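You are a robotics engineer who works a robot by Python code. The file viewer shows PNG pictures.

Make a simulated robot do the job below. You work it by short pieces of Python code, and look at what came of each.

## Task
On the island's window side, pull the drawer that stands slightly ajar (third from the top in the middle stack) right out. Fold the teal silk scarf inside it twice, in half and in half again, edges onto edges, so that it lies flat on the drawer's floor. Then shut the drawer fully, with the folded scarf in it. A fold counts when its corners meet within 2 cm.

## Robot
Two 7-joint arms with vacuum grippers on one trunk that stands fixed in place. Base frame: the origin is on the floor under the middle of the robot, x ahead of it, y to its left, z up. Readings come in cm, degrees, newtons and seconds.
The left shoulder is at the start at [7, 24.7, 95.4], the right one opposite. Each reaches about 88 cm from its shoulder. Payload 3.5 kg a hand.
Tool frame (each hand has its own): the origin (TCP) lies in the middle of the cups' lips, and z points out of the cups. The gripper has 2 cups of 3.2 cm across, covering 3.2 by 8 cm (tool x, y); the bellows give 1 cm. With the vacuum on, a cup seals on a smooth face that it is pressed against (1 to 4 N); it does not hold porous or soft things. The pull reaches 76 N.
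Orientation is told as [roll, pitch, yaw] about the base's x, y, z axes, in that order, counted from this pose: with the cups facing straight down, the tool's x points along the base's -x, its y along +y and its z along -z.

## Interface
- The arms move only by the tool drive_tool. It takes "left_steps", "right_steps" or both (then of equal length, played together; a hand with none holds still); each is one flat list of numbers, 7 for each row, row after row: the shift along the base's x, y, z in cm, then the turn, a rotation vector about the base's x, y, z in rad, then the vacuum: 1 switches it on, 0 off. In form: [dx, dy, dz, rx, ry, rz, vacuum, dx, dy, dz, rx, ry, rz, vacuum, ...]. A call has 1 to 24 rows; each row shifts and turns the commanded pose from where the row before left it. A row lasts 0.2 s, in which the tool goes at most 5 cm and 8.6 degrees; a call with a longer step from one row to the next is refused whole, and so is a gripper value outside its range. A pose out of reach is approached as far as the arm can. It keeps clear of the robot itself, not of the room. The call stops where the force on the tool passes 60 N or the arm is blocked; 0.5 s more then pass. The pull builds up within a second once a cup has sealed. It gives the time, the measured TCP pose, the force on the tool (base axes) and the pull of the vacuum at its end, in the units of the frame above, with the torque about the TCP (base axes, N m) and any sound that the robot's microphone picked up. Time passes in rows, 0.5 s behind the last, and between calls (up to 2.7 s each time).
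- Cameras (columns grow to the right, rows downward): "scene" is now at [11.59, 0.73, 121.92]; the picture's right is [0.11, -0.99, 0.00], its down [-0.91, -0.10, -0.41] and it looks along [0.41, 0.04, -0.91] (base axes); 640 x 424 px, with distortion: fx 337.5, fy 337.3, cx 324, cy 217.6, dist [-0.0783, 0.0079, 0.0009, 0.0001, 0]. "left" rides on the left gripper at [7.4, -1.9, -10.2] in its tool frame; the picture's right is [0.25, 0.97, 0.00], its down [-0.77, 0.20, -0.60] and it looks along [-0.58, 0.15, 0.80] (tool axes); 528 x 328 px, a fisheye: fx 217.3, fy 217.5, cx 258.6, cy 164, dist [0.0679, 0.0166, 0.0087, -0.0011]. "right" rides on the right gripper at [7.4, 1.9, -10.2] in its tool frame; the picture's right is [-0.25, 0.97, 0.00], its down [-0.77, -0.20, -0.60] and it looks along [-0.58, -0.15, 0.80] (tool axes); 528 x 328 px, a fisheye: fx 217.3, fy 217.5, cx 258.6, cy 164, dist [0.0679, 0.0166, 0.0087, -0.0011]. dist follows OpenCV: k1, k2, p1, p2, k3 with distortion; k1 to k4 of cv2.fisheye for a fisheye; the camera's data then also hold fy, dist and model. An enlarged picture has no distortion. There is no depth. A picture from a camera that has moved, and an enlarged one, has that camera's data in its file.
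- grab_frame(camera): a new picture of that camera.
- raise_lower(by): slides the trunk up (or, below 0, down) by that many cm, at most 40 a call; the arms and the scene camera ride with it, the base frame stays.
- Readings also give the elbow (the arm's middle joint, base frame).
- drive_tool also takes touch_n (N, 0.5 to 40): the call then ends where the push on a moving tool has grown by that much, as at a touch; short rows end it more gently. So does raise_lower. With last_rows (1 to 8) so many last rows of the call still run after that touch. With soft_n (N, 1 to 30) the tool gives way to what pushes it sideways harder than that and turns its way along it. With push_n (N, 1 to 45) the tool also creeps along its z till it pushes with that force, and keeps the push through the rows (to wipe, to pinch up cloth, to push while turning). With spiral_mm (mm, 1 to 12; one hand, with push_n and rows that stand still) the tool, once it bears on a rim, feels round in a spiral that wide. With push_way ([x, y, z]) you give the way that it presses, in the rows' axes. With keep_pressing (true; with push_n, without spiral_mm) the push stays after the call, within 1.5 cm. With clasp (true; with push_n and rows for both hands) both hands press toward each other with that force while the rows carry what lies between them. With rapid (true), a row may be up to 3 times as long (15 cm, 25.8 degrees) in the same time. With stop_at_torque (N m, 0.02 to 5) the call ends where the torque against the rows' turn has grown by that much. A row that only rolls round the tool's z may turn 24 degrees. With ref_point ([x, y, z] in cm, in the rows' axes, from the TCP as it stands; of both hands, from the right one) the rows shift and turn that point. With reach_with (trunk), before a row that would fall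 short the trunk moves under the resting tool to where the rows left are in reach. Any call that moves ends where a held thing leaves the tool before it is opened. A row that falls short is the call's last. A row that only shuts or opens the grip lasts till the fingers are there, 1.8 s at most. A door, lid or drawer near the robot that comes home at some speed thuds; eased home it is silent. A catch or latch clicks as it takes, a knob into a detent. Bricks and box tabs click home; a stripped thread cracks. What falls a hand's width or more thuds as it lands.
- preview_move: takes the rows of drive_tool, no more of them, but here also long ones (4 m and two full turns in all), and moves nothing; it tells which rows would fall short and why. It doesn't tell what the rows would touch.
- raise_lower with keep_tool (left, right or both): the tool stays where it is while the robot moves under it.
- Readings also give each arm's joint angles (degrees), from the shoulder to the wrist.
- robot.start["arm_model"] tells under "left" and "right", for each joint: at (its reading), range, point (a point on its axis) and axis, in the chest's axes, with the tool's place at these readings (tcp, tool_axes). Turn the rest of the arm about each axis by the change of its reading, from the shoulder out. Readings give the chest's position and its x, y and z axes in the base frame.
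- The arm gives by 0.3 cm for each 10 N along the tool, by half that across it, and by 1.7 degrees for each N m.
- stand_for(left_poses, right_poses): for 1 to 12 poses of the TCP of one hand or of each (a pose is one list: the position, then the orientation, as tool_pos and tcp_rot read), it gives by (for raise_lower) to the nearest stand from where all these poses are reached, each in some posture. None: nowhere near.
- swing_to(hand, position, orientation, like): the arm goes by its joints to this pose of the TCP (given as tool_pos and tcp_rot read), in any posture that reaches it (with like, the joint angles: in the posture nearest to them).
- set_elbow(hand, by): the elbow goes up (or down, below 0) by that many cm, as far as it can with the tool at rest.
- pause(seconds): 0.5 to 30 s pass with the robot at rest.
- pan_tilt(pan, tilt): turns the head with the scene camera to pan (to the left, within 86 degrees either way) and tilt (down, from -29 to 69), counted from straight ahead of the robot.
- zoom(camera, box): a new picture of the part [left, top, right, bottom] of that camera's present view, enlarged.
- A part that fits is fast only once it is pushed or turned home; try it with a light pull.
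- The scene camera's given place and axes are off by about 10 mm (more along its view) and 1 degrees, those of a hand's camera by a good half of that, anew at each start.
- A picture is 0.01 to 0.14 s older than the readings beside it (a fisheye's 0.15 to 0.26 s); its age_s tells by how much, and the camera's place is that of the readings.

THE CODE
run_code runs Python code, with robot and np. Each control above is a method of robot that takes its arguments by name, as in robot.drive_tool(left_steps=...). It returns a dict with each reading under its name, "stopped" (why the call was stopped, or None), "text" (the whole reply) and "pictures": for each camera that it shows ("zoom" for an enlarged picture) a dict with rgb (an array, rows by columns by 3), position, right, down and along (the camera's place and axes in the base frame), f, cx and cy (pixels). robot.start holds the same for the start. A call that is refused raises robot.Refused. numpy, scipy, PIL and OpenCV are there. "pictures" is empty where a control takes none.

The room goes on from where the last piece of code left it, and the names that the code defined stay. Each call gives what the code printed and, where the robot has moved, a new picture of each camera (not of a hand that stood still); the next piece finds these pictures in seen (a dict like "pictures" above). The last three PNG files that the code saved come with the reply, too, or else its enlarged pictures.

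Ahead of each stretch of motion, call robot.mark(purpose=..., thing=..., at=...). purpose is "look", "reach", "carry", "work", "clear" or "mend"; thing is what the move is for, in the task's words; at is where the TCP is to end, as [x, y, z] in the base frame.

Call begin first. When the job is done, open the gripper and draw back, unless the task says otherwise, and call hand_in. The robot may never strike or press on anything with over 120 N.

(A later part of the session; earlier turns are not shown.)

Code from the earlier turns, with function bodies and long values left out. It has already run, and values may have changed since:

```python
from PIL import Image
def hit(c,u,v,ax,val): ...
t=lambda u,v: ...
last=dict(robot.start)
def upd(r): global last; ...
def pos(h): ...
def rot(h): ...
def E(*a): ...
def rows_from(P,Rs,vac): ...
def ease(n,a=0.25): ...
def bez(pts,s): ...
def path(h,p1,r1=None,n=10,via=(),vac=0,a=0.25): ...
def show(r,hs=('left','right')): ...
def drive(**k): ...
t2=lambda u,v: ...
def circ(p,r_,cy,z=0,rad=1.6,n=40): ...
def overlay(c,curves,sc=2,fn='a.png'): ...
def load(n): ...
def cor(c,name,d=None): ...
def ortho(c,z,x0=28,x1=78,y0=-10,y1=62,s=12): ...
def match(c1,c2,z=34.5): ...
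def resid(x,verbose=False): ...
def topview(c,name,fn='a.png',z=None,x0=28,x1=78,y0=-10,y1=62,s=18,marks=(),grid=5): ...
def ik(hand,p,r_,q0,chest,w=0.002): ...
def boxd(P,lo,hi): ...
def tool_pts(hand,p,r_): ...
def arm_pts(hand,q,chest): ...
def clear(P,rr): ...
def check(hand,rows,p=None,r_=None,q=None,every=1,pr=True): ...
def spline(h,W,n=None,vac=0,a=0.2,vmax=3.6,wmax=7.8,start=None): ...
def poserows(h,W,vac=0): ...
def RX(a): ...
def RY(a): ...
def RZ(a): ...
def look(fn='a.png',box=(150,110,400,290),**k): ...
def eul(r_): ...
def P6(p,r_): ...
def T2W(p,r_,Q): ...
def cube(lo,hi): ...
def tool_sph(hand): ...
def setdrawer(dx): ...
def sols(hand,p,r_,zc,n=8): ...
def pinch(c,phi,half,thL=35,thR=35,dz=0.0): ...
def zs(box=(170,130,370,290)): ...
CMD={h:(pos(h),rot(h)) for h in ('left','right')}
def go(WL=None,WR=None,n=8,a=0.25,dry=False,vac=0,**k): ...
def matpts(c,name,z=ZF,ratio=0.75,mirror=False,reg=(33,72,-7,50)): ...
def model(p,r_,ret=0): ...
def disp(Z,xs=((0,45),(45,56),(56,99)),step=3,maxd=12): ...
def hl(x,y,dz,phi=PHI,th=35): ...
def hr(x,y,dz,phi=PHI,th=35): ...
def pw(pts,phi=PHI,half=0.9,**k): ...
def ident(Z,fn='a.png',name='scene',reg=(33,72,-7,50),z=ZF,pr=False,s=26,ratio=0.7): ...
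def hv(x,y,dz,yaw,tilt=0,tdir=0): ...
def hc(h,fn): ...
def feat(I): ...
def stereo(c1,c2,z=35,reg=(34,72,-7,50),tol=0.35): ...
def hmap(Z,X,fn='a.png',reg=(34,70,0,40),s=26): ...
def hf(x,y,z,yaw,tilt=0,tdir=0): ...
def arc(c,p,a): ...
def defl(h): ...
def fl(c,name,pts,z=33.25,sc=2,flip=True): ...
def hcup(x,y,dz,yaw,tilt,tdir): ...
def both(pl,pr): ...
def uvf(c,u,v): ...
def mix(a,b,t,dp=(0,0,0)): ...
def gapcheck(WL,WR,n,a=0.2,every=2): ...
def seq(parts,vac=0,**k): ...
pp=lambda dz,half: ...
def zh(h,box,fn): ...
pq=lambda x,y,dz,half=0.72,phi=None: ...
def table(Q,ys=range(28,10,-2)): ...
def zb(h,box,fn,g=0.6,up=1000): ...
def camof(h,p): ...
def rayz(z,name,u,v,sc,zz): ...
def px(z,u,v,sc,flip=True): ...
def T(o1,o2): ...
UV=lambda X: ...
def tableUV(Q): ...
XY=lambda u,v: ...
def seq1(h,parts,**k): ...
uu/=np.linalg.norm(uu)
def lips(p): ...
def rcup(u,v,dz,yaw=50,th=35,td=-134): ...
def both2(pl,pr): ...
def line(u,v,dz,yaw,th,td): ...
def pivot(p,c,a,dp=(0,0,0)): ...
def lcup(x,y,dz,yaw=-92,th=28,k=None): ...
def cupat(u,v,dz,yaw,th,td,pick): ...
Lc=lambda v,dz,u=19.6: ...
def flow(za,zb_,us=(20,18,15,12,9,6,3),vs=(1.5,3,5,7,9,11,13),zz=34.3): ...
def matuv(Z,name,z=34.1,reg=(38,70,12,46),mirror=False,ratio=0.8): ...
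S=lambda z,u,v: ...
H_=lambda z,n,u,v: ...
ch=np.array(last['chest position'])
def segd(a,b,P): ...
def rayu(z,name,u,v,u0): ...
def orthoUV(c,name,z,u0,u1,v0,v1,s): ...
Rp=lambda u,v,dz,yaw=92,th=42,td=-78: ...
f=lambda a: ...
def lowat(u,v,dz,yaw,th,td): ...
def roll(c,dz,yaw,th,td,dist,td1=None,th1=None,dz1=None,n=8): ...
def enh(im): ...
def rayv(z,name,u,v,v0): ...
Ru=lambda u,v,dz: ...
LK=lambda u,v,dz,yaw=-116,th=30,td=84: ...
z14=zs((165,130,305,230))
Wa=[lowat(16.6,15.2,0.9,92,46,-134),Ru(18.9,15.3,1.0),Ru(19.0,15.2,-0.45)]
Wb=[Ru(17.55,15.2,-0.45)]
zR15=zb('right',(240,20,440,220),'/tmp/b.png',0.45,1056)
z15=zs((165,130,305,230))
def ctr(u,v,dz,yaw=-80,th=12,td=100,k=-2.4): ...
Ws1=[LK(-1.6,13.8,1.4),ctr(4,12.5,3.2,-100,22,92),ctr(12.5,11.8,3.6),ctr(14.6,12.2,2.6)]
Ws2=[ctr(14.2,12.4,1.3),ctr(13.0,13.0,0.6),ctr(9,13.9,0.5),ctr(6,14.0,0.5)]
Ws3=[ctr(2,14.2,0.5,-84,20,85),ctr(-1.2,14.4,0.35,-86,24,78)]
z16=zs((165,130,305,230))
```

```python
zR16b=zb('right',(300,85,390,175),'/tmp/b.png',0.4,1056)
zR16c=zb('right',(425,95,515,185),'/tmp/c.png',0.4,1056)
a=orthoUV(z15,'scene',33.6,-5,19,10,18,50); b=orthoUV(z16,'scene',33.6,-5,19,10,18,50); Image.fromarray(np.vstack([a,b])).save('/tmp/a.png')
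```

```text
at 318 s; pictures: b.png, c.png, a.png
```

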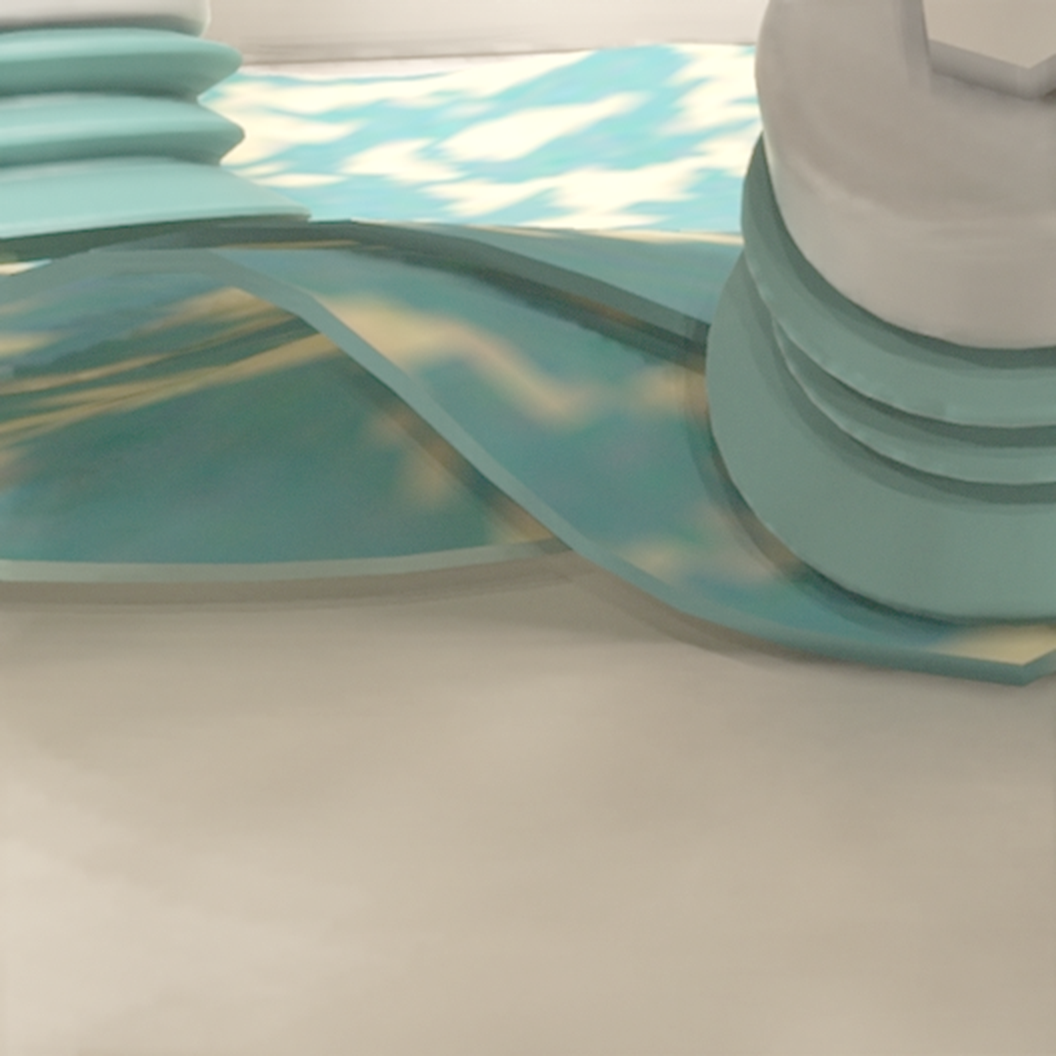

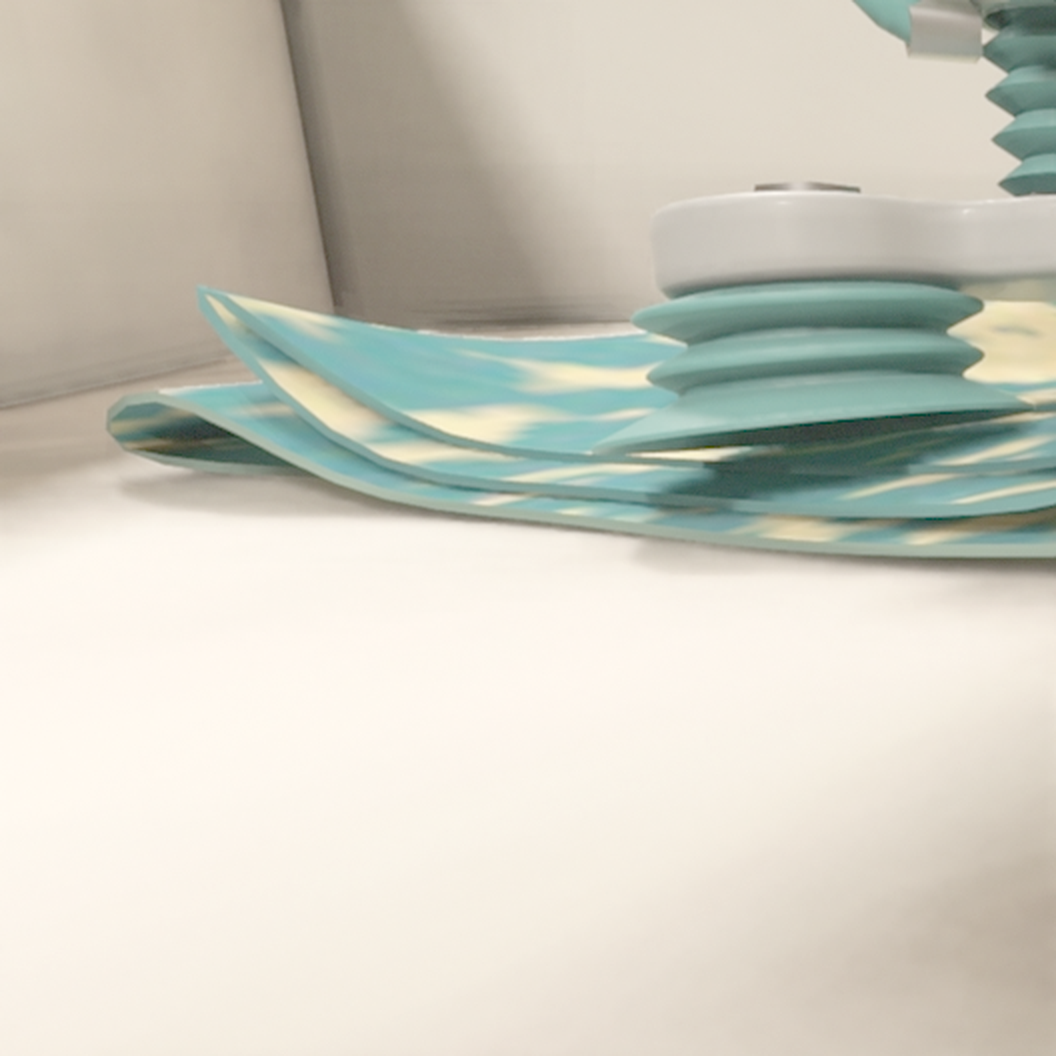

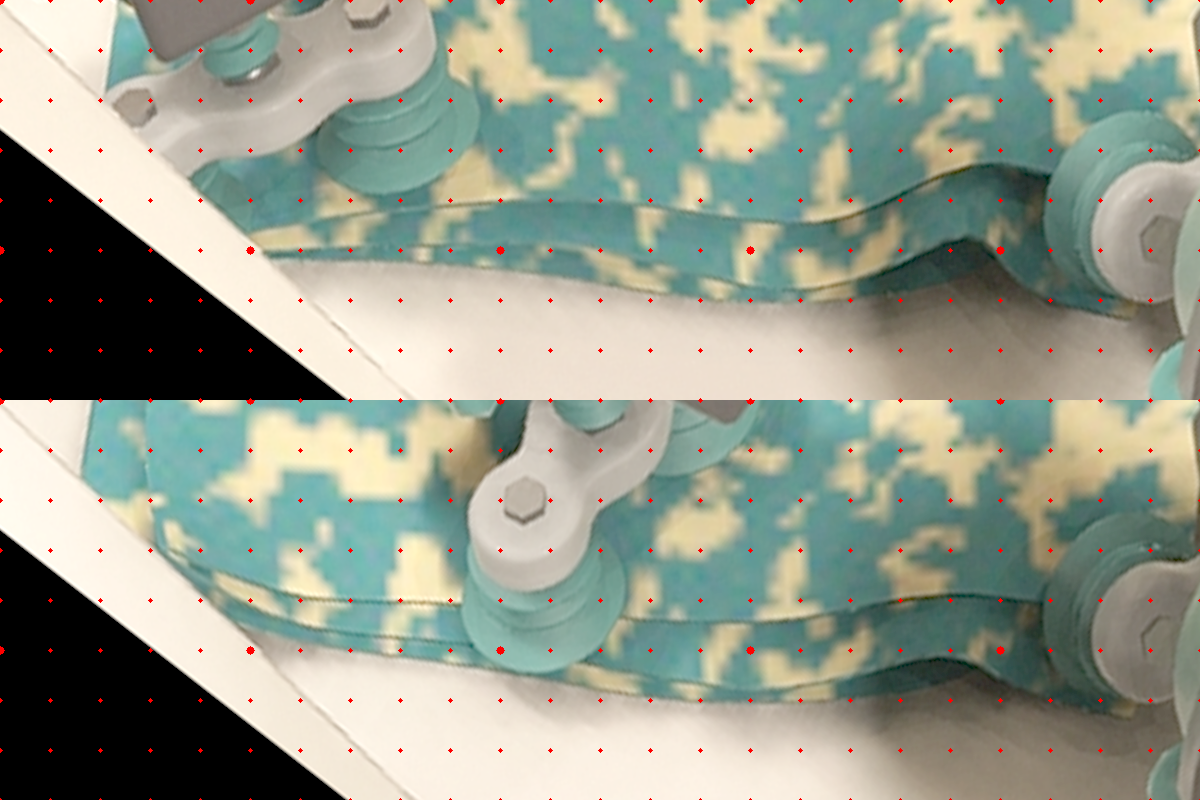

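```python
def hem2(u,v,dz,yaw=37,th=5,td=37):
    """flat left cups; (u,v) is the centre of the cup nearer to the corner"""
    p=hv(0,0,dz,yaw,th,td); cs=[p[0]+p[1].apply([0,k,0]) for k in (2.4,-2.4)]; c=max(cs,key=lambda q:q[:2]@uu); return (p[0]+np.r_[XY(u,v)-c[:2],0],p[1])
def pair(L,R):
    o={}
    for h,p in (('left',L),('right',R)):
        q,e=ik(h,*p,np.array(last[h+'_joint angles']),ch); A,a_=tool_pts(h,*p); B,b_=arm_pts(h,q,ch); o[h]=(np.vstack([A,B]),np.r_[a_,b_],min(clear(A,a_),clear(B,b_)),e,q)
    D=np.linalg.norm(o['left'][0][:,None]-o['right'][0][None],axis=2)-o['left'][1][:,None]-o['right'][1][None]; i=np.unravel_index(D.argmin(),D.shape)
    print('gap %.1f'%D.min(),tuple(int(k) for k in i),'L',o['left'][2],np.round(o['left'][4]),'%.1f'%o['left'][3],'R',o['right'][2],np.round(o['right'][4]),'%.1f'%o['right'][3])
ch=np.array(last['chest position'])
Lh=hem2(18.0,15.5,-0.35)
for td,th,dy in ((-92,48,14),(-85,50,14),(-80,52,14),(-85,55,14)):
    for c in ((18.0,6.5),(17.6,11.2),(17.6,12.3)):
        R_=lowat(*c,-0.3,td+180+dy,th,td); print(td,th,c,end=' '); pair(Lh,R_)
print([UV(l) for l in lips(R_)],UV(camof('right',R_)))
```

```text
-92 48 (18.0, 6.5) gap 1.8 (11, 11) L (6.4, 'h2', 11) [77. 32. 70. 85. 62.  4.  1.] 0.0 R (3.5, 'cab', 8) [  65.  -23.   54.   23.    7.  -27. -115.] 3.5
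-92 48 (17.6, 11.2) gap 0.0 (11, 11) L (6.4, 'h2', 11) [77. 32. 70. 85. 62.  4.  1.] 0.0 R (6.1, 'wallR', 9) [  66.  -22.   50.   25.    6.  -31. -111.] 0.0
-92 48 (17.6, 12.3) gap -0.3 (5, 11) L (6.4, 'h2', 11) [77. 32. 70. 85. 62.  4.  1.] 0.0 R (5.7, 'wallR', 9) [  68.  -18.   53.   35.    7.  -26. -113.] 0.0
-85 50 (18.0, 6.5) gap 2.1 (11, 11) L (6.4, 'h2', 11) [77. 32. 70. 85. 62.  4.  1.] 0.0 R (2.6, 'cab', 8) [  65.  -23.   52.   21.    4.  -33. -116.] 4.3
-85 50 (17.6, 11.2) gap 0.2 (11, 11) L (6.4, 'h2', 11) [77. 32. 70. 85. 62.  4.  1.] 0.0 R (5.5, 'cab', 8) [  64.  -23.   48.   20.    2.  -39. -113.] 0.7
-85 50 (17.6, 12.3) gap -0.0 (5, 11) L (6.4, 'h2', 11) [77. 32. 70. 85. 62.  4.  1.] 0.0 R (5.2, 'wallR', 9) [  65.  -22.   48.   21.    3.  -39. -114.] 0.0
-80 52 (18.0, 6.5) gap 2.3 (11, 11) L (6.4, 'h2', 11) [77. 32. 70. 85. 62.  4.  1.] 0.0 R (2.2, 'cab', 8) [  65.  -23.   51.   20.    3.  -37. -118.] 5.0
-80 52 (17.6, 11.2) gap 0.4 (11, 11) L (6.4, 'h2', 11) [77. 32. 70. 85. 62.  4.  1.] 0.0 R (4.8, 'cab', 8) [  63.  -23.   48.   18.    1.  -43. -116.] 1.5
-80 52 (17.6, 12.3) gap 0.3 (5, 11) L (6.4, 'h2', 11) [77. 32. 70. 85. 62.  4.  1.] 0.0 R (4.7, 'wallR', 9) [  63.  -23.   47.   17.    0.  -45. -116.] 0.7
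-85 55 (18.0, 6.5) gap 2.2 (11, 11) L (6.4, 'h2', 11) [77. 32. 70. 85. 62.  4.  1.] 0.0 R (3.4, 'cab', 8) [  63.  -23.   54.   18.    2.  -35. -117.] 4.1
-85 55 (17.6, 11.2) gap 0.8 (11, 11) L (6.4, 'h2', 11) [77. 32. 70. 85. 62.  4.  1.] 0.0 R (4.1, 'wallR', 9) [  61.  -23.   51.   16.    0.  -42. -116.] 0.6
-85 55 (17.6, 12.3) gap 0.4 (1, 0) L (6.4, 'h2', 11) [77. 32. 70. 85. 62.  4.  1.] 0.0 R (3.6, 'wallR', 9) [  62.  -21.   52.   20.    0.  -41. -117.] 0.0
[array([17.6, 12.3, -0.2]), array([20. ,  8.3,  0.8])] [28.  17.7  1.2]
at 318 s; pictures: none, as the robot has not moved
```

```python
for yaw,th,td in ((-80,12,100),(-80,18,110),(-95,20,110),(-100,25,120)):
    for c in ((16.1,11.1),(15.6,11.4)):
        print(yaw,th,td,c,end=' '); pair(ctr(*c,-0.1,yaw,th,td),CMD['right'])
zl=robot.zoom(camera='left',box=[200,60,480,300])['pictures']['zoom']
Q=stereo(cor(zl,'left'),cor(z16,'scene'),z=35,reg=(38,68,12,46)); print(len(Q)); tableUV(Q)
```

```text
-80 12 100 (16.1, 11.1) gap 1.5 (1, 0) L (4.7, 'h2', 14) [  86.   32.   51.   80.   39.   -9. -119.] 0.0 R (4.7, 'wallR', 9) [ 67.  -7.  65.  68.  16.  31. -94.] 0.0
-80 12 100 (15.6, 11.4) gap 1.5 (1, 0) L (5.2, 'h2', 14) [  86.   33.   51.   82.   39.   -8. -118.] 0.0 R (4.7, 'wallR', 9) [ 67.  -7.  65.  68.  16.  31. -94.] 0.0
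-80 18 110 (16.1, 11.1) gap 1.6 (1, 0) L (6.3, 'h2', 14) [  85.   37.   53.   84.   33.   -7. -121.] 0.0 R (4.7, 'wallR', 9) [ 67.  -7.  65.  68.  16.  31. -94.] 0.0
-80 18 110 (15.6, 11.4) gap 1.5 (1, 0) L (6.8, 'h2', 14) [  86.   38.   52.   85.   33.   -6. -121.] 0.0 R (4.7, 'wallR', 9) [ 67.  -7.  65.  68.  16.  31. -94.] 0.0
-95 20 110 (16.1, 11.1) gap 1.5 (11, 11) L (6.6, 'h2', 14) [  87.   37.   50.   85.   29.   -8. -134.] 0.0 R (4.7, 'wallR', 9) [ 67.  -7.  65.  68.  16.  31. -94.] 0.0
-95 20 110 (15.6, 11.4) gap 1.3 (11, 11) L (7.1, 'h2', 14) [  87.   37.   50.   86.   29.   -7. -134.] 0.0 R (4.7, 'wallR', 9) [ 67.  -7.  65.  68.  16.  31. -94.] 0.0
-100 25 120 (16.1, 11.1) gap 1.2 (11, 11) L (8.6, 'h2', 14) [  87.   40.   49.   89.   22.   -3. -141.] 0.0 R (4.7, 'wallR', 9) [ 67.  -7.  65.  68.  16.  31. -94.] 0.0
-100 25 120 (15.6, 11.4) gap 1.2 (11, 11) L (9.1, 'h2', 14) [  87.   41.   49.   90.   22.   -2. -141.] 0.0 R (4.7, 'wallR', 9) [ 67.  -7.  65.  68.  16.  31. -94.] 0.0
595
u\v     1     3     5     7     9    11    13    15
 23     .     .     .     .     .     .     .     .
 21     .     .     .     .     .     .     .     .
 19     .   1.4   1.2   0.9   0.9     .     .     .
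 17   1.0   1.3   1.0   0.8   1.0   1.1     .     .
 15   1.0   1.1   0.8   0.9   1.0   1.1     .     .
 13   1.2   1.0   0.8   0.7   0.9     .     .     .
 11   1.6   1.1   0.9     .     .     .     .     .
  9     .     .   0.9     .     .     .     .     .
  7     .     .     .     .     .     .     .     .
  5     .     .     .     .     .     .     .     .
  3     .     .     .   1.4   1.1   0.9     .     .
  1     .     .     .   1.7   1.8   1.4   1.0     .
at 318 s; pictures: 694_zoom.png
```

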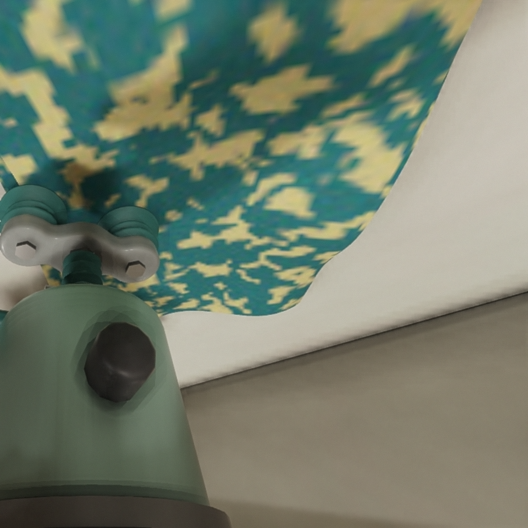

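```python
import inspect
print(CMD)
z17=zs((165,130,305,230))
```

```text
<lambda> (u, v, dz)
<lambda> (v, dz, u=19.6)
{'left': (array([46.69, 29.93, 34.23]), Rotation.from_matrix(array([[ 0.17,  0.98, -0.04],
                            [-0.96,  0.17,  0.2 ],
                            [ 0.21, -0.  ,  0.98]]))), 'right': (array([54.19, 19.9 , 34.58]), Rotation.from_matrix(array([[ 0.27, -0.82, -0.5 ],
                            [ 0.67,  0.53, -0.52],
                            [ 0.69, -0.2 ,  0.69]])))}
at 318 s; pictures: 695_zoom.png
```

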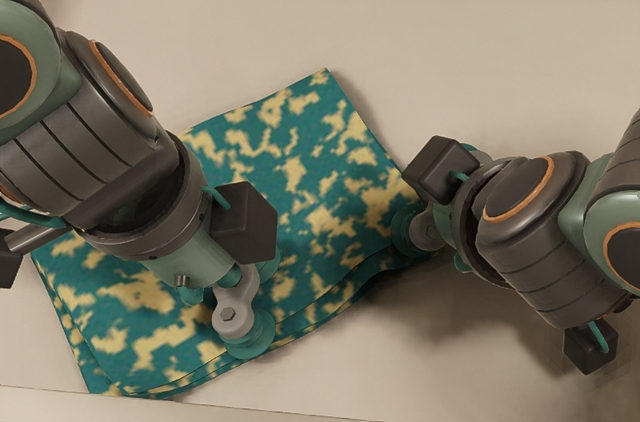

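```python
r=robot.grab_frame(camera='right'); l=robot.grab_frame(camera='left')
from PIL import Image
Image.fromarray(r['pictures']['right']['rgb']).resize((1056,656),Image.LANCZOS).save('r.png')
Image.fromarray(l['pictures']['left']['rgb']).resize((1056,656),Image.LANCZOS).save('l.png')
```

```text
at 318 s; pictures: r.png, l.png
```

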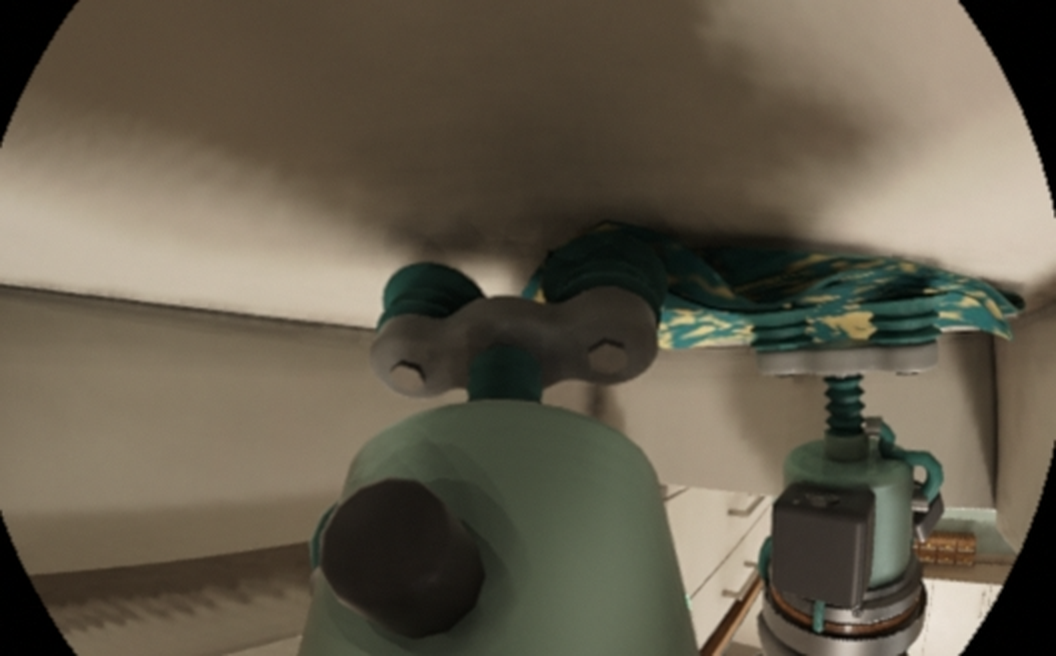

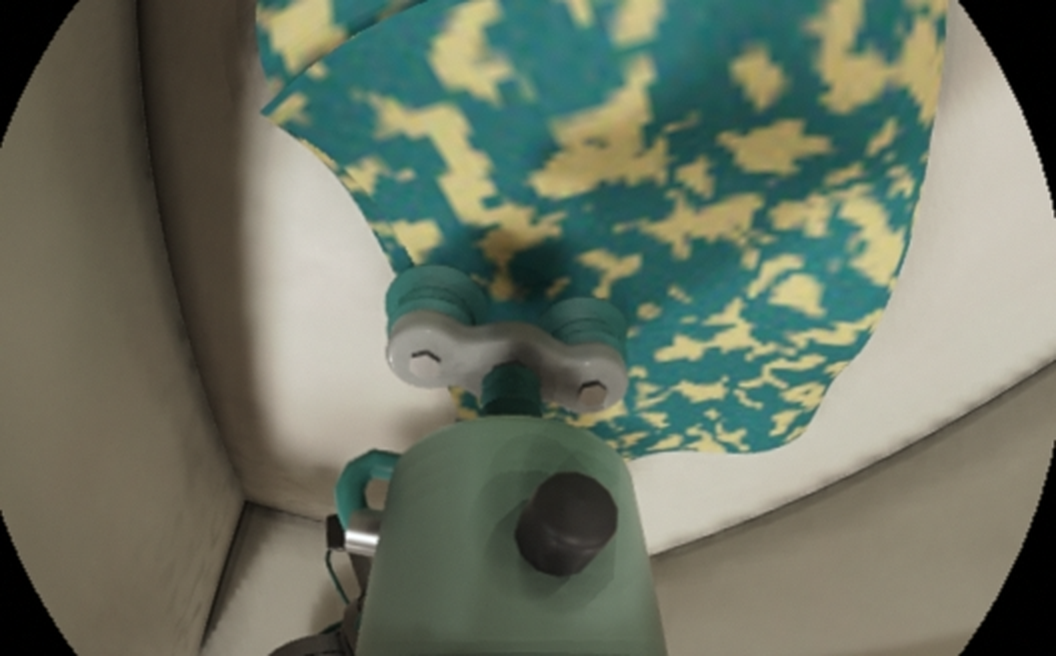

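```python
za=zb('right',(270,85,390,175),'a.png',0.5,1056)
WL=[ctr(8.5,12.6,1.4),ctr(12.5,10.3,1.7),ctr(14.7,9.9,1.0),ctr(15.3,10.6,0.2),ctr(15.7,11.1,-0.1)]
gapcheck(WL,[CMD['right']],12,a=0.25)
```

```text
2 [47.5 29.7 34.6] [54.2 19.9 34.6] gap 5.7 (7.2, 'front', 9) (4.7, 'wallR', 9) err 0.0 0.0
4 [49.7 29.  35.2] [54.2 19.9 34.6] gap 4.6 (9.4, 'front', 9) (4.7, 'wallR', 9) err 0.0 0.0
6 [52.3 28.3 35.4] [54.2 19.9 34.6] gap 4.0 (7.7, 'h2', 15) (4.7, 'wallR', 9) err 0.0 0.0
8 [54.8 27.3 35.3] [54.2 19.9 34.6] gap 3.9 (5.4, 'h2', 15) (4.7, 'wallR', 9) err 0.0 0.0
10 [55.6 25.7 34. ] [54.2 19.9 34.6] gap 2.4 (4.8, 'h2', 14) (4.7, 'wallR', 9) err 0.0 0.0
12 [55.5 24.9 33.6] [54.2 19.9 34.6] gap 1.7 (5.0, 'h2', 14) (4.7, 'wallR', 9) err 0.0 0.0
every row is in reach
at 318 s; pictures: scene, a.png
```

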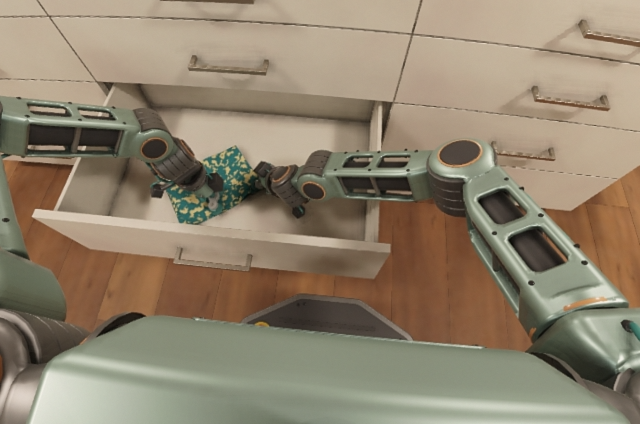

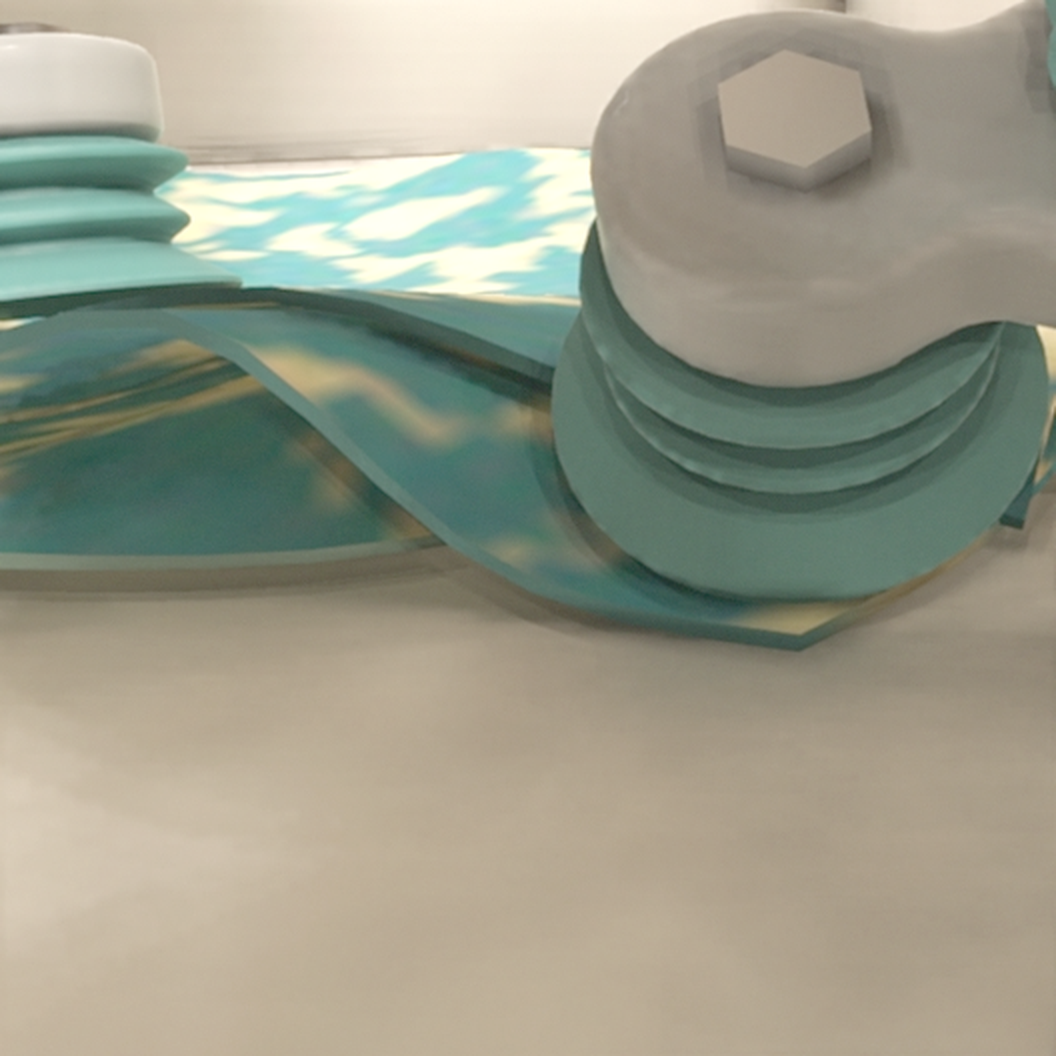

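```python
robot.mark(purpose='work',thing='teal silk scarf',at=list(WL[-1][0].round(1)))
r=go(WL=WL,n=12)
print(r['text'][:600])
zb1=zb('right',(270,85,390,175),'a.png',0.5,1056)
z18=zs((165,130,305,230)); Image.fromarray(z18['rgb']).save('s.png')
```

```text
t 320.3 stopped None chest [-0.04, 0.01, 80.43] []
  left [55.27, 24.87, 33.55] [-0.2, -12.2, -80.1] F [-0.1, 0.5, 2.1] T [0.02, -0.02, -0.03] pull 0.2 q [86.2, 32.8, 51.0, 80.9, 38.3, -9.0, -118.8] el [38.31, 41.97, 76.37]
time_s: 320.3
left_tool_pos: [55.27, 24.87, 33.55]
left_tcp_rot: [-0.2, -12.2, -80.1]
left_force: [-0.1, 0.5, 2.1]
left_ft_torque: [0.02, -0.02, -0.03]
left_pull: 0.2
left_joint angles: [86.2, 32.8, 51.0, 80.9, 38.3, -9.0, -118.8]
left_elbow: [38.31, 41.97, 76.37]
right_tool_pos: [54.0, 19.85, 34.66]
right_tcp_rot: [-15.7, -43.8, 68.2]
right_force: [0.6, 0.2, 1.9]
right_ft_torque: [0.01, 0.02, 0.04]
right_pull: 0.0
right_joint angles: [67.3, -6.7, 65.2, 68.2, 15.3, 30.8, -93.7]
right_elbow: [38.95, -17.76, 65.56]
left joints allow a turn about the tool's z of: [130.0, -320.0]
trunk travel left
at 320 s; pictures: scene, left, a.png, s.png
```

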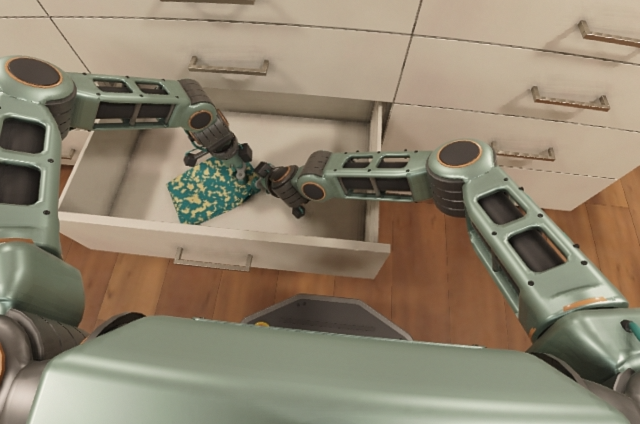

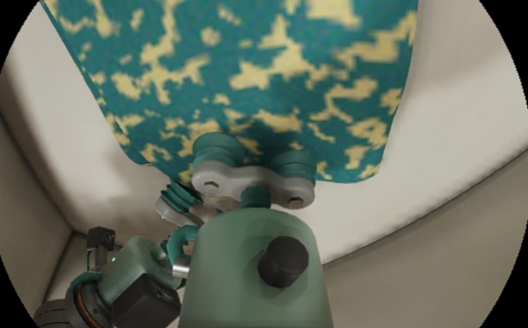

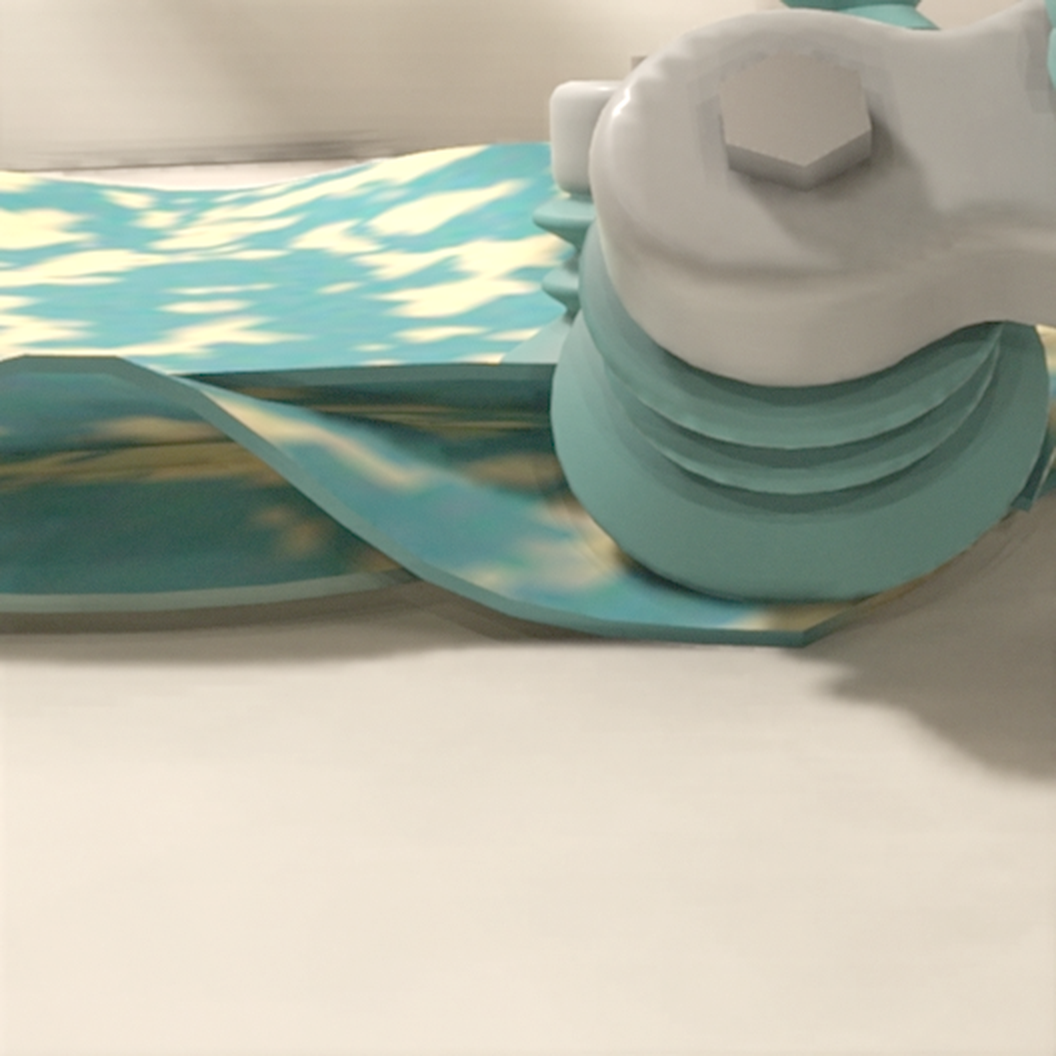

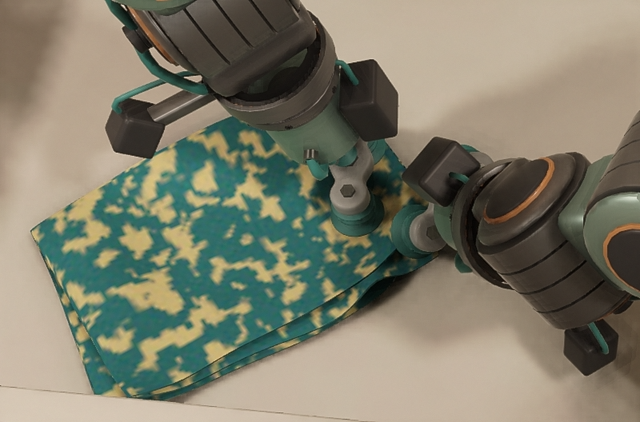

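```python
print(za['rgb'].shape)
sc=1056/za['rgb'].shape[1]
for nm,z,pts in (('before',za,[(5,568),(200,566),(400,552),(440,545)]),('after',zb1,[(5,610),(200,607),(350,592),(410,580)])):
    print(nm,[np.round(UV(rayz(z,'right',u,v,sc,33.55)),1) for u,v in pts])
print('BR tip',np.round(UV(rayz(zb1,'right',802,642,sc,33.45)),1), 'TL?',np.round(UV(rayz(zb1,'right',1028,510,sc,33.4)),1),np.round(UV(rayz(za,'right',1020,527,sc,33.4)),1))
flow(z17,z18)
zl=zb('left',(100,100,280,240),'l.png',0.6,1056)
zr=zb('right',(320,85,440,175),'a.png',0.5,1056)
```

```text
(528, 528, 3)
before [array([12.6, 16. ,  0.2]), array([13.7, 15.9,  0.2]), array([14.8, 15.5,  0.2]), array([15. , 15.3,  0.2])]
after [array([13.1, 16.7,  0.2]), array([14.2, 16.6,  0.2]), array([14.9, 16.2,  0.2]), array([15.2, 16. ,  0.2])]
BR tip [17.8 16.5  0.2] TL? [18.7 13.6  0.1] [18.7 14.1  0.1]
u\v (1.5, 3, 5, 7, 9, 11, 13)
20   1.7,-8.7    2.2, 2.2?   5.6,23.3    1.7,-11.3?   1.7,-0.6    2.9,-0.2?  -0.0, 0.0 
18   4.1,-10.9?   4.5,-12.4    4.4,-8.3?   2.6, 2.2?   3.8,-6.9?   4.1,-2.2?  -0.0,-2.4?
15   2.5,-14.7?   1.3,-12.9?  -0.3,-2.5?   0.7,-0.4?   0.5, 0.5?   0.3, 1.0?   0.3, 2.0?
12  -5.4,-12.2?   0.6, 0.4?  -5.1, 1.3?  -2.6, 2.1?  -4.6, 0.2?   0.4, 0.9?   0.4, 1.0?
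9  -4.4, 6.9? -18.0, 8.6?  -7.7,14.2? -12.4,-8.4?  -9.6,-15.6?   4.6,-10.8?   0.4, 0.5?
6  -5.9,19.2? -16.1, 4.4?   7.6,-18.8?   5.4,-21.8?   3.2,-3.7?   1.1,-2.2?   0.5, 0.8?
3  18.4,10.7?  15.8, 2.2?   9.3,-10.4?  -1.7,-17.4?   0.5, 0.2?   0.3, 0.2?   0.3, 0.2
at 320 s; pictures: l.png, a.png
```

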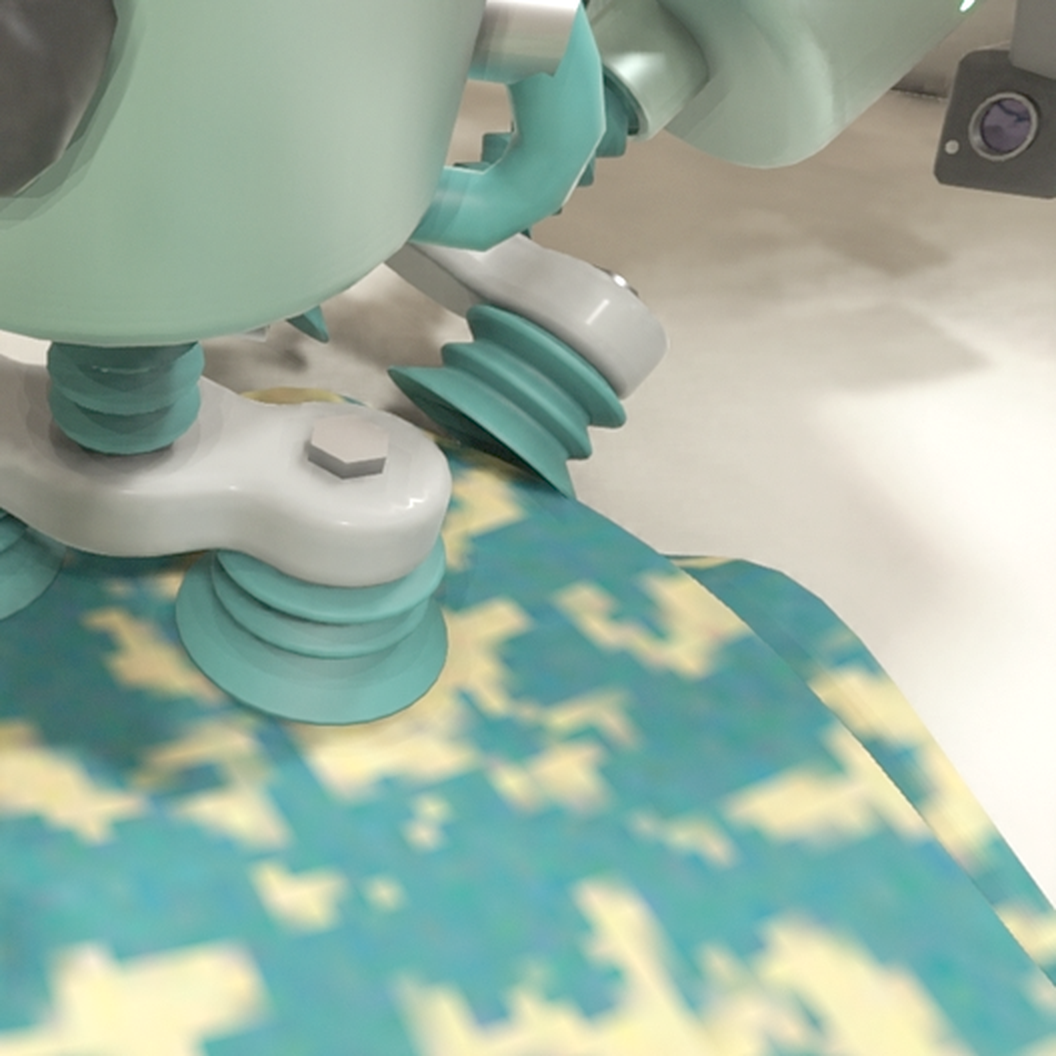

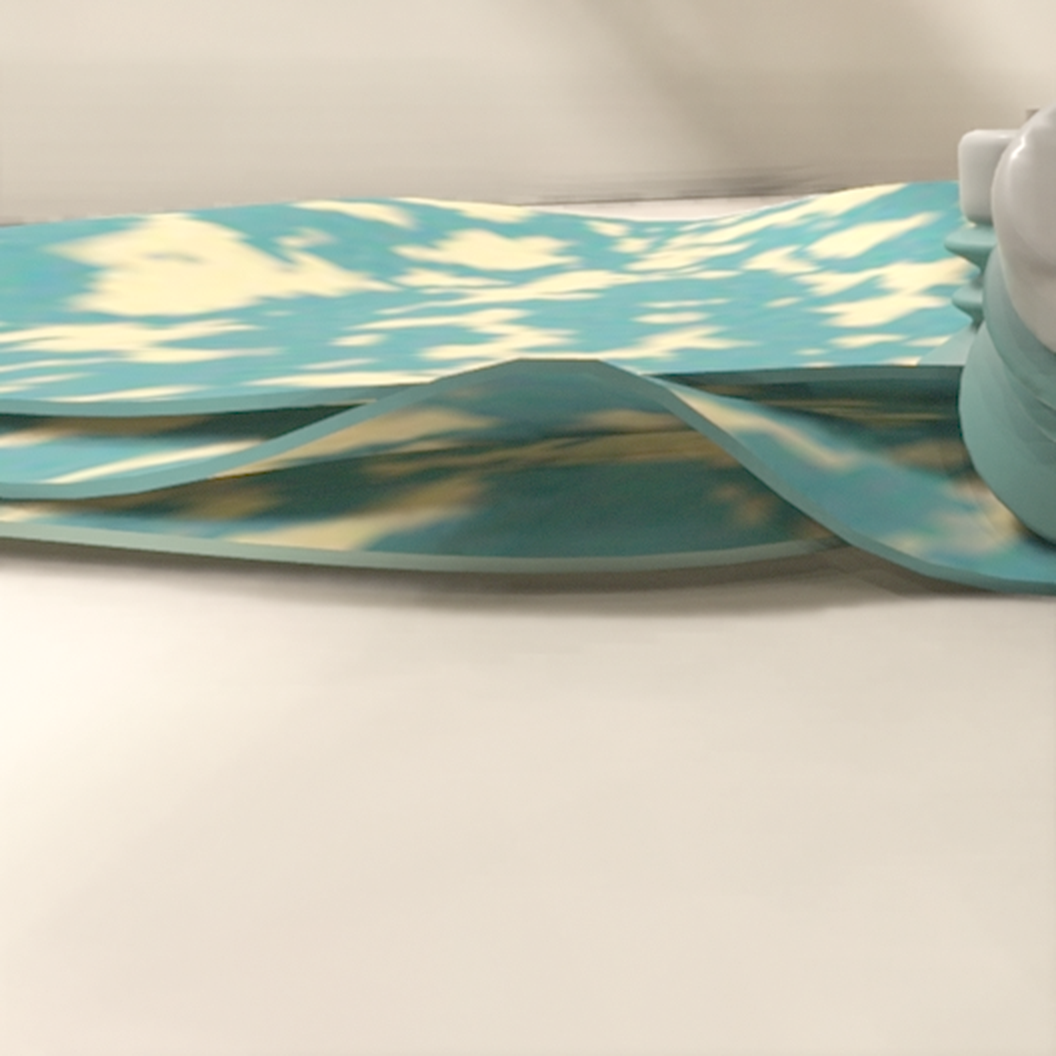

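```python
zr2=zb('right',(235,105,305,175),'a.png',0.5,1056)
zq=zs((225,160,275,200)); Image.fromarray(zq['rgb']).resize((1056,int(1056*zq['rgb'].shape[0]/zq['rgb'].shape[1])),Image.LANCZOS).save('s.png')
```

```text
at 320 s; pictures: a.png, s.png
```

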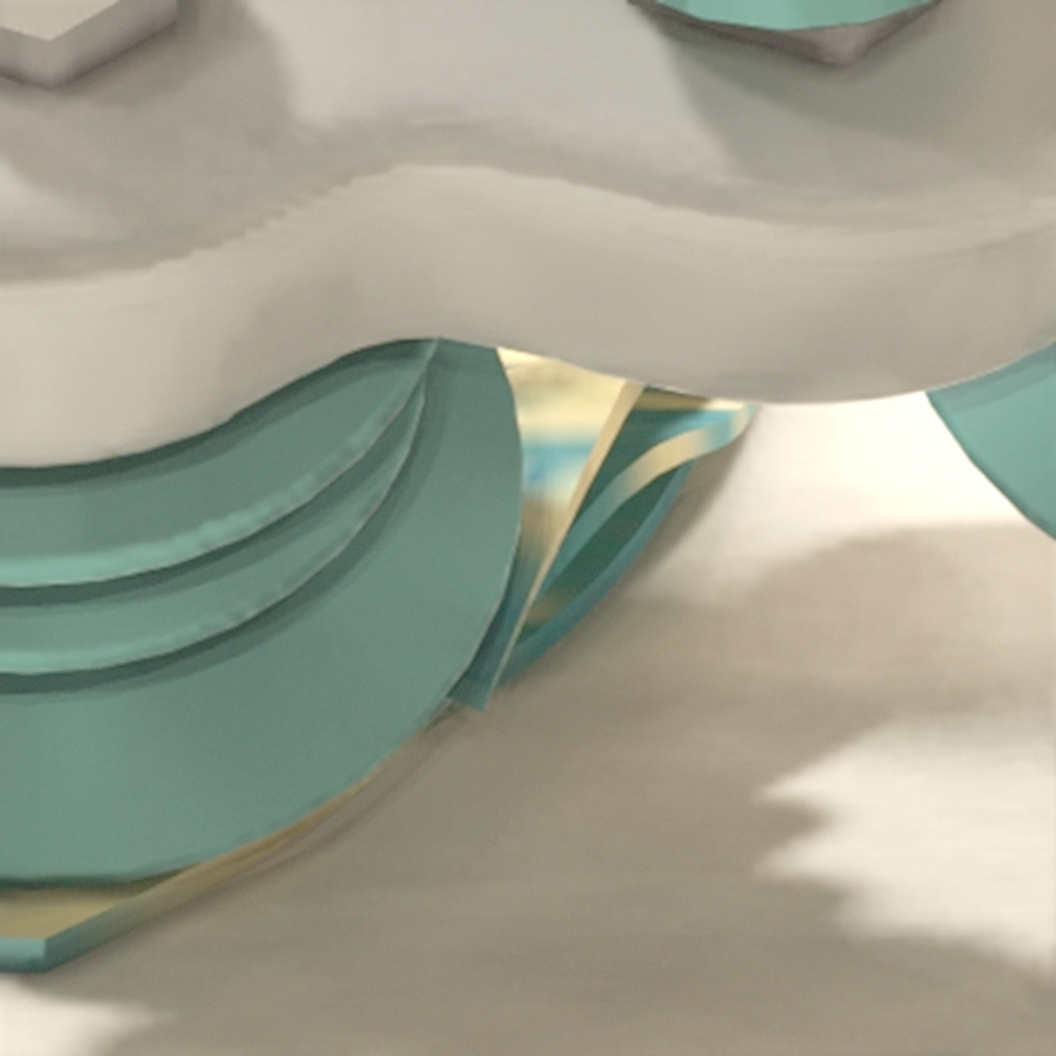

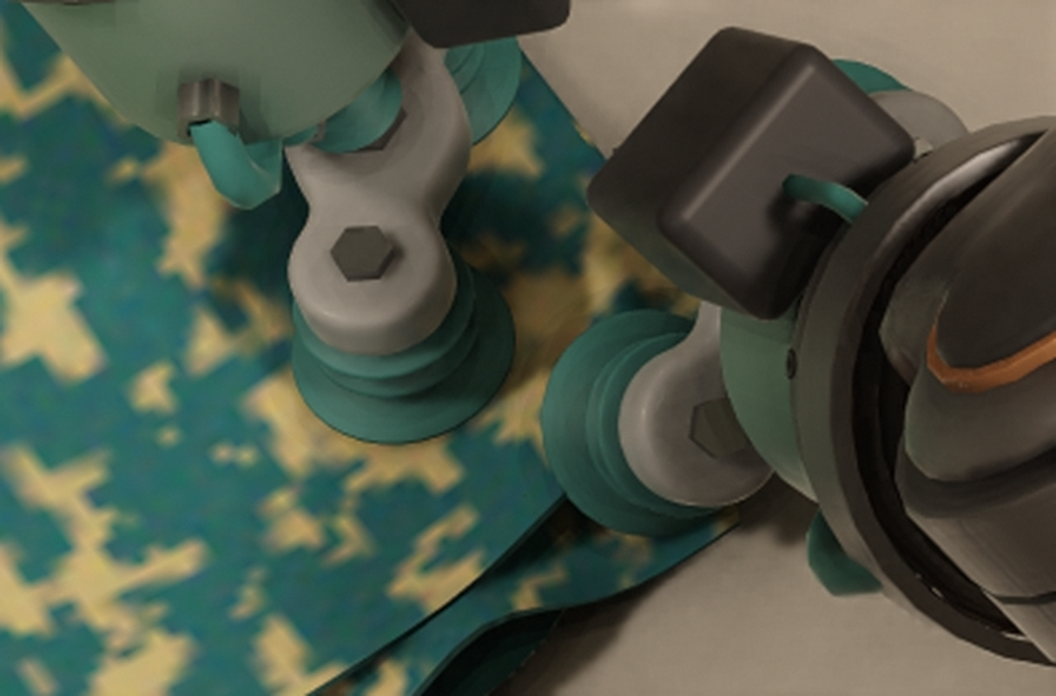

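```python
sc=1056/zr2['rgb'].shape[1]
for zz in (33.4,33.6,33.8,34.0,34.2): print(zz,'TR tip',np.round(UV(rayz(zr2,'right',485,708,sc,zz)),1))
for u,v in [(500,690),(560,645),(630,570),(690,470)]: print('TL edge',np.round(UV(rayz(zr2,'right',u,v,sc,33.32)),1))
for u,v in [(45,968),(200,885),(350,795),(440,720)]: print('BR edge',np.round(UV(rayz(zr2,'right',u,v,sc,33.42)),1))
sc2=1056/zq['rgb'].shape[1]
for nm,(u,v,zz) in dict(TRhem1=(563,497,34.5),TRhem2=(480,575,34.5),TRhem3=(330,680,34.5),BRtip=(738,522,33.5),BRh=(640,585,33.6),BLh=(560,612,33.6),BLh2=(500,690,33.6)).items():
    print(nm,np.round(UV(hit(cor(zq,'scene'),(u+.5)/sc2-.5,(v+.5)/sc2-.5,2,zz)),1))
print([np.round(UV(l),1) for l in lips((pos('right'),rot('right')))], np.round(UV(pos('right')+rot('right').apply([0,2.4,0])),1),np.round(UV(pos('right')+rot('right').apply([0,-2.4,0])),1))
```

```text
33.4 TR tip [18.7 13.7  0.1]
33.6 TR tip [18.8 14.3  0.3]
33.8 TR tip [18.9 15.   0.5]
34.0 TR tip [19.  15.6  0.7]
34.2 TR tip [19.1 16.3  0.9]
TL edge [18.7 13.1  0. ]
TL edge [18.9 12.5  0. ]
TL edge [19.  11.2  0. ]
TL edge [19.2  9.   0. ]
BR edge [17.8 16.5  0.1]
BR edge [18.1 15.8  0.1]
BR edge [18.4 14.8  0.1]
BR edge [18.6 13.9  0.1]
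TRhem1 [15.6 14.9  1.2]
TRhem2 [14.  15.3  1.2]
TRhem3 [11.4 15.4  1.2]
BRtip [17.6 16.3  0.2]
BRh [15.9 16.3  0.3]
BLh [14.7 16.   0.3]
BLh2 [13.3 16.5  0.3]
[array([17.4, 15.4, -0.3]), array([22. , 14.3,  0.7])] [17.4 14.3  0.9] [22.  13.2  1.8]
at 320 s; pictures: none, as the robot has not moved
```

```python
WR=[Ru(17.6,15.5,0.5),Ru(17.0,16.6,1.8),hv(48.6,21.0,2.2,56,52,-120)]
gapcheck([CMD['left']],WR,8,a=0.25)
p=WR[-1]; print([np.round(UV(l),1) for l in lips(p)])
```

```text
2 [55.5 24.9 33.6] [53.6 19.5 36.2] gap 2.6 (5.0, 'h2', 14) (5.2, 'front', 17) err 0.0 0.0
4 [55.5 24.9 33.6] [51.4 19.4 36.9] gap 3.8 (5.0, 'h2', 14) (3.2, 'front', 17) err 0.0 0.0
6 [55.5 24.9 33.6] [49.5 20.2 37. ] gap 4.5 (5.0, 'h2', 14) (2.3, 'front', 17) err 0.0 0.0
8 [55.5 24.9 33.6] [48.6 21.  37. ] gap 4.3 (5.0, 'h2', 14) (2.2, 'front', 17) err 0.0 0.0
every row is in reach
[array([13.1, 18.3,  2.6]), array([17.7, 17.2,  2.3])]
at 320 s; pictures: scene
```

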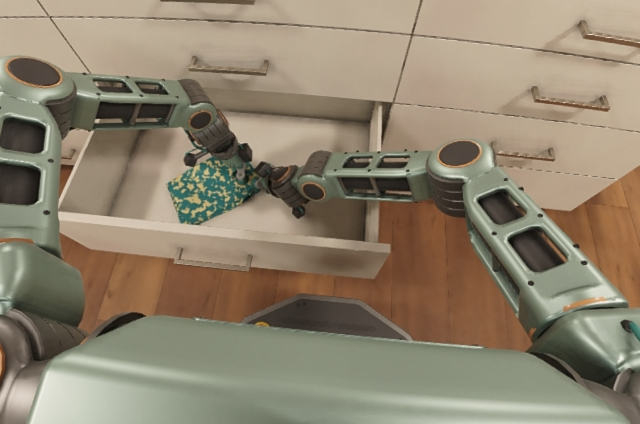

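```python
WR=[Ru(17.6,15.5,0.5),Ru(17.0,16.5,1.8),hv(49.1,21.2,2.2,56,52,-120)]
robot.mark(purpose='reach',thing='teal silk scarf',at=list(WR[-1][0].round(1)))
r=go(WR=WR,n=8)
zh=zb('right',(170,50,300,180),'a.png',0.5,1056)
zq=zs((225,160,275,200)); Image.fromarray(zq['rgb']).resize((1056,int(1056*zq['rgb'].shape[0]/zq['rgb'].shape[1])),Image.LANCZOS).save('s.png')
```

```text
t 322.3 stopped None chest [0.02, -0.11, 80.65] []
  right [48.92, 21.14, 37.06] [5.1, -51.8, 53.3] F [-0.9, -1.1, 0.4] T [0.02, 0.0, 0.02] pull 0.0 q [64.9, -0.8, 67.5, 79.0, 6.7, 28.1, -91.0] el [38.87, -21.26, 64.5]
at 322 s; pictures: scene, right, a.png, s.png
```

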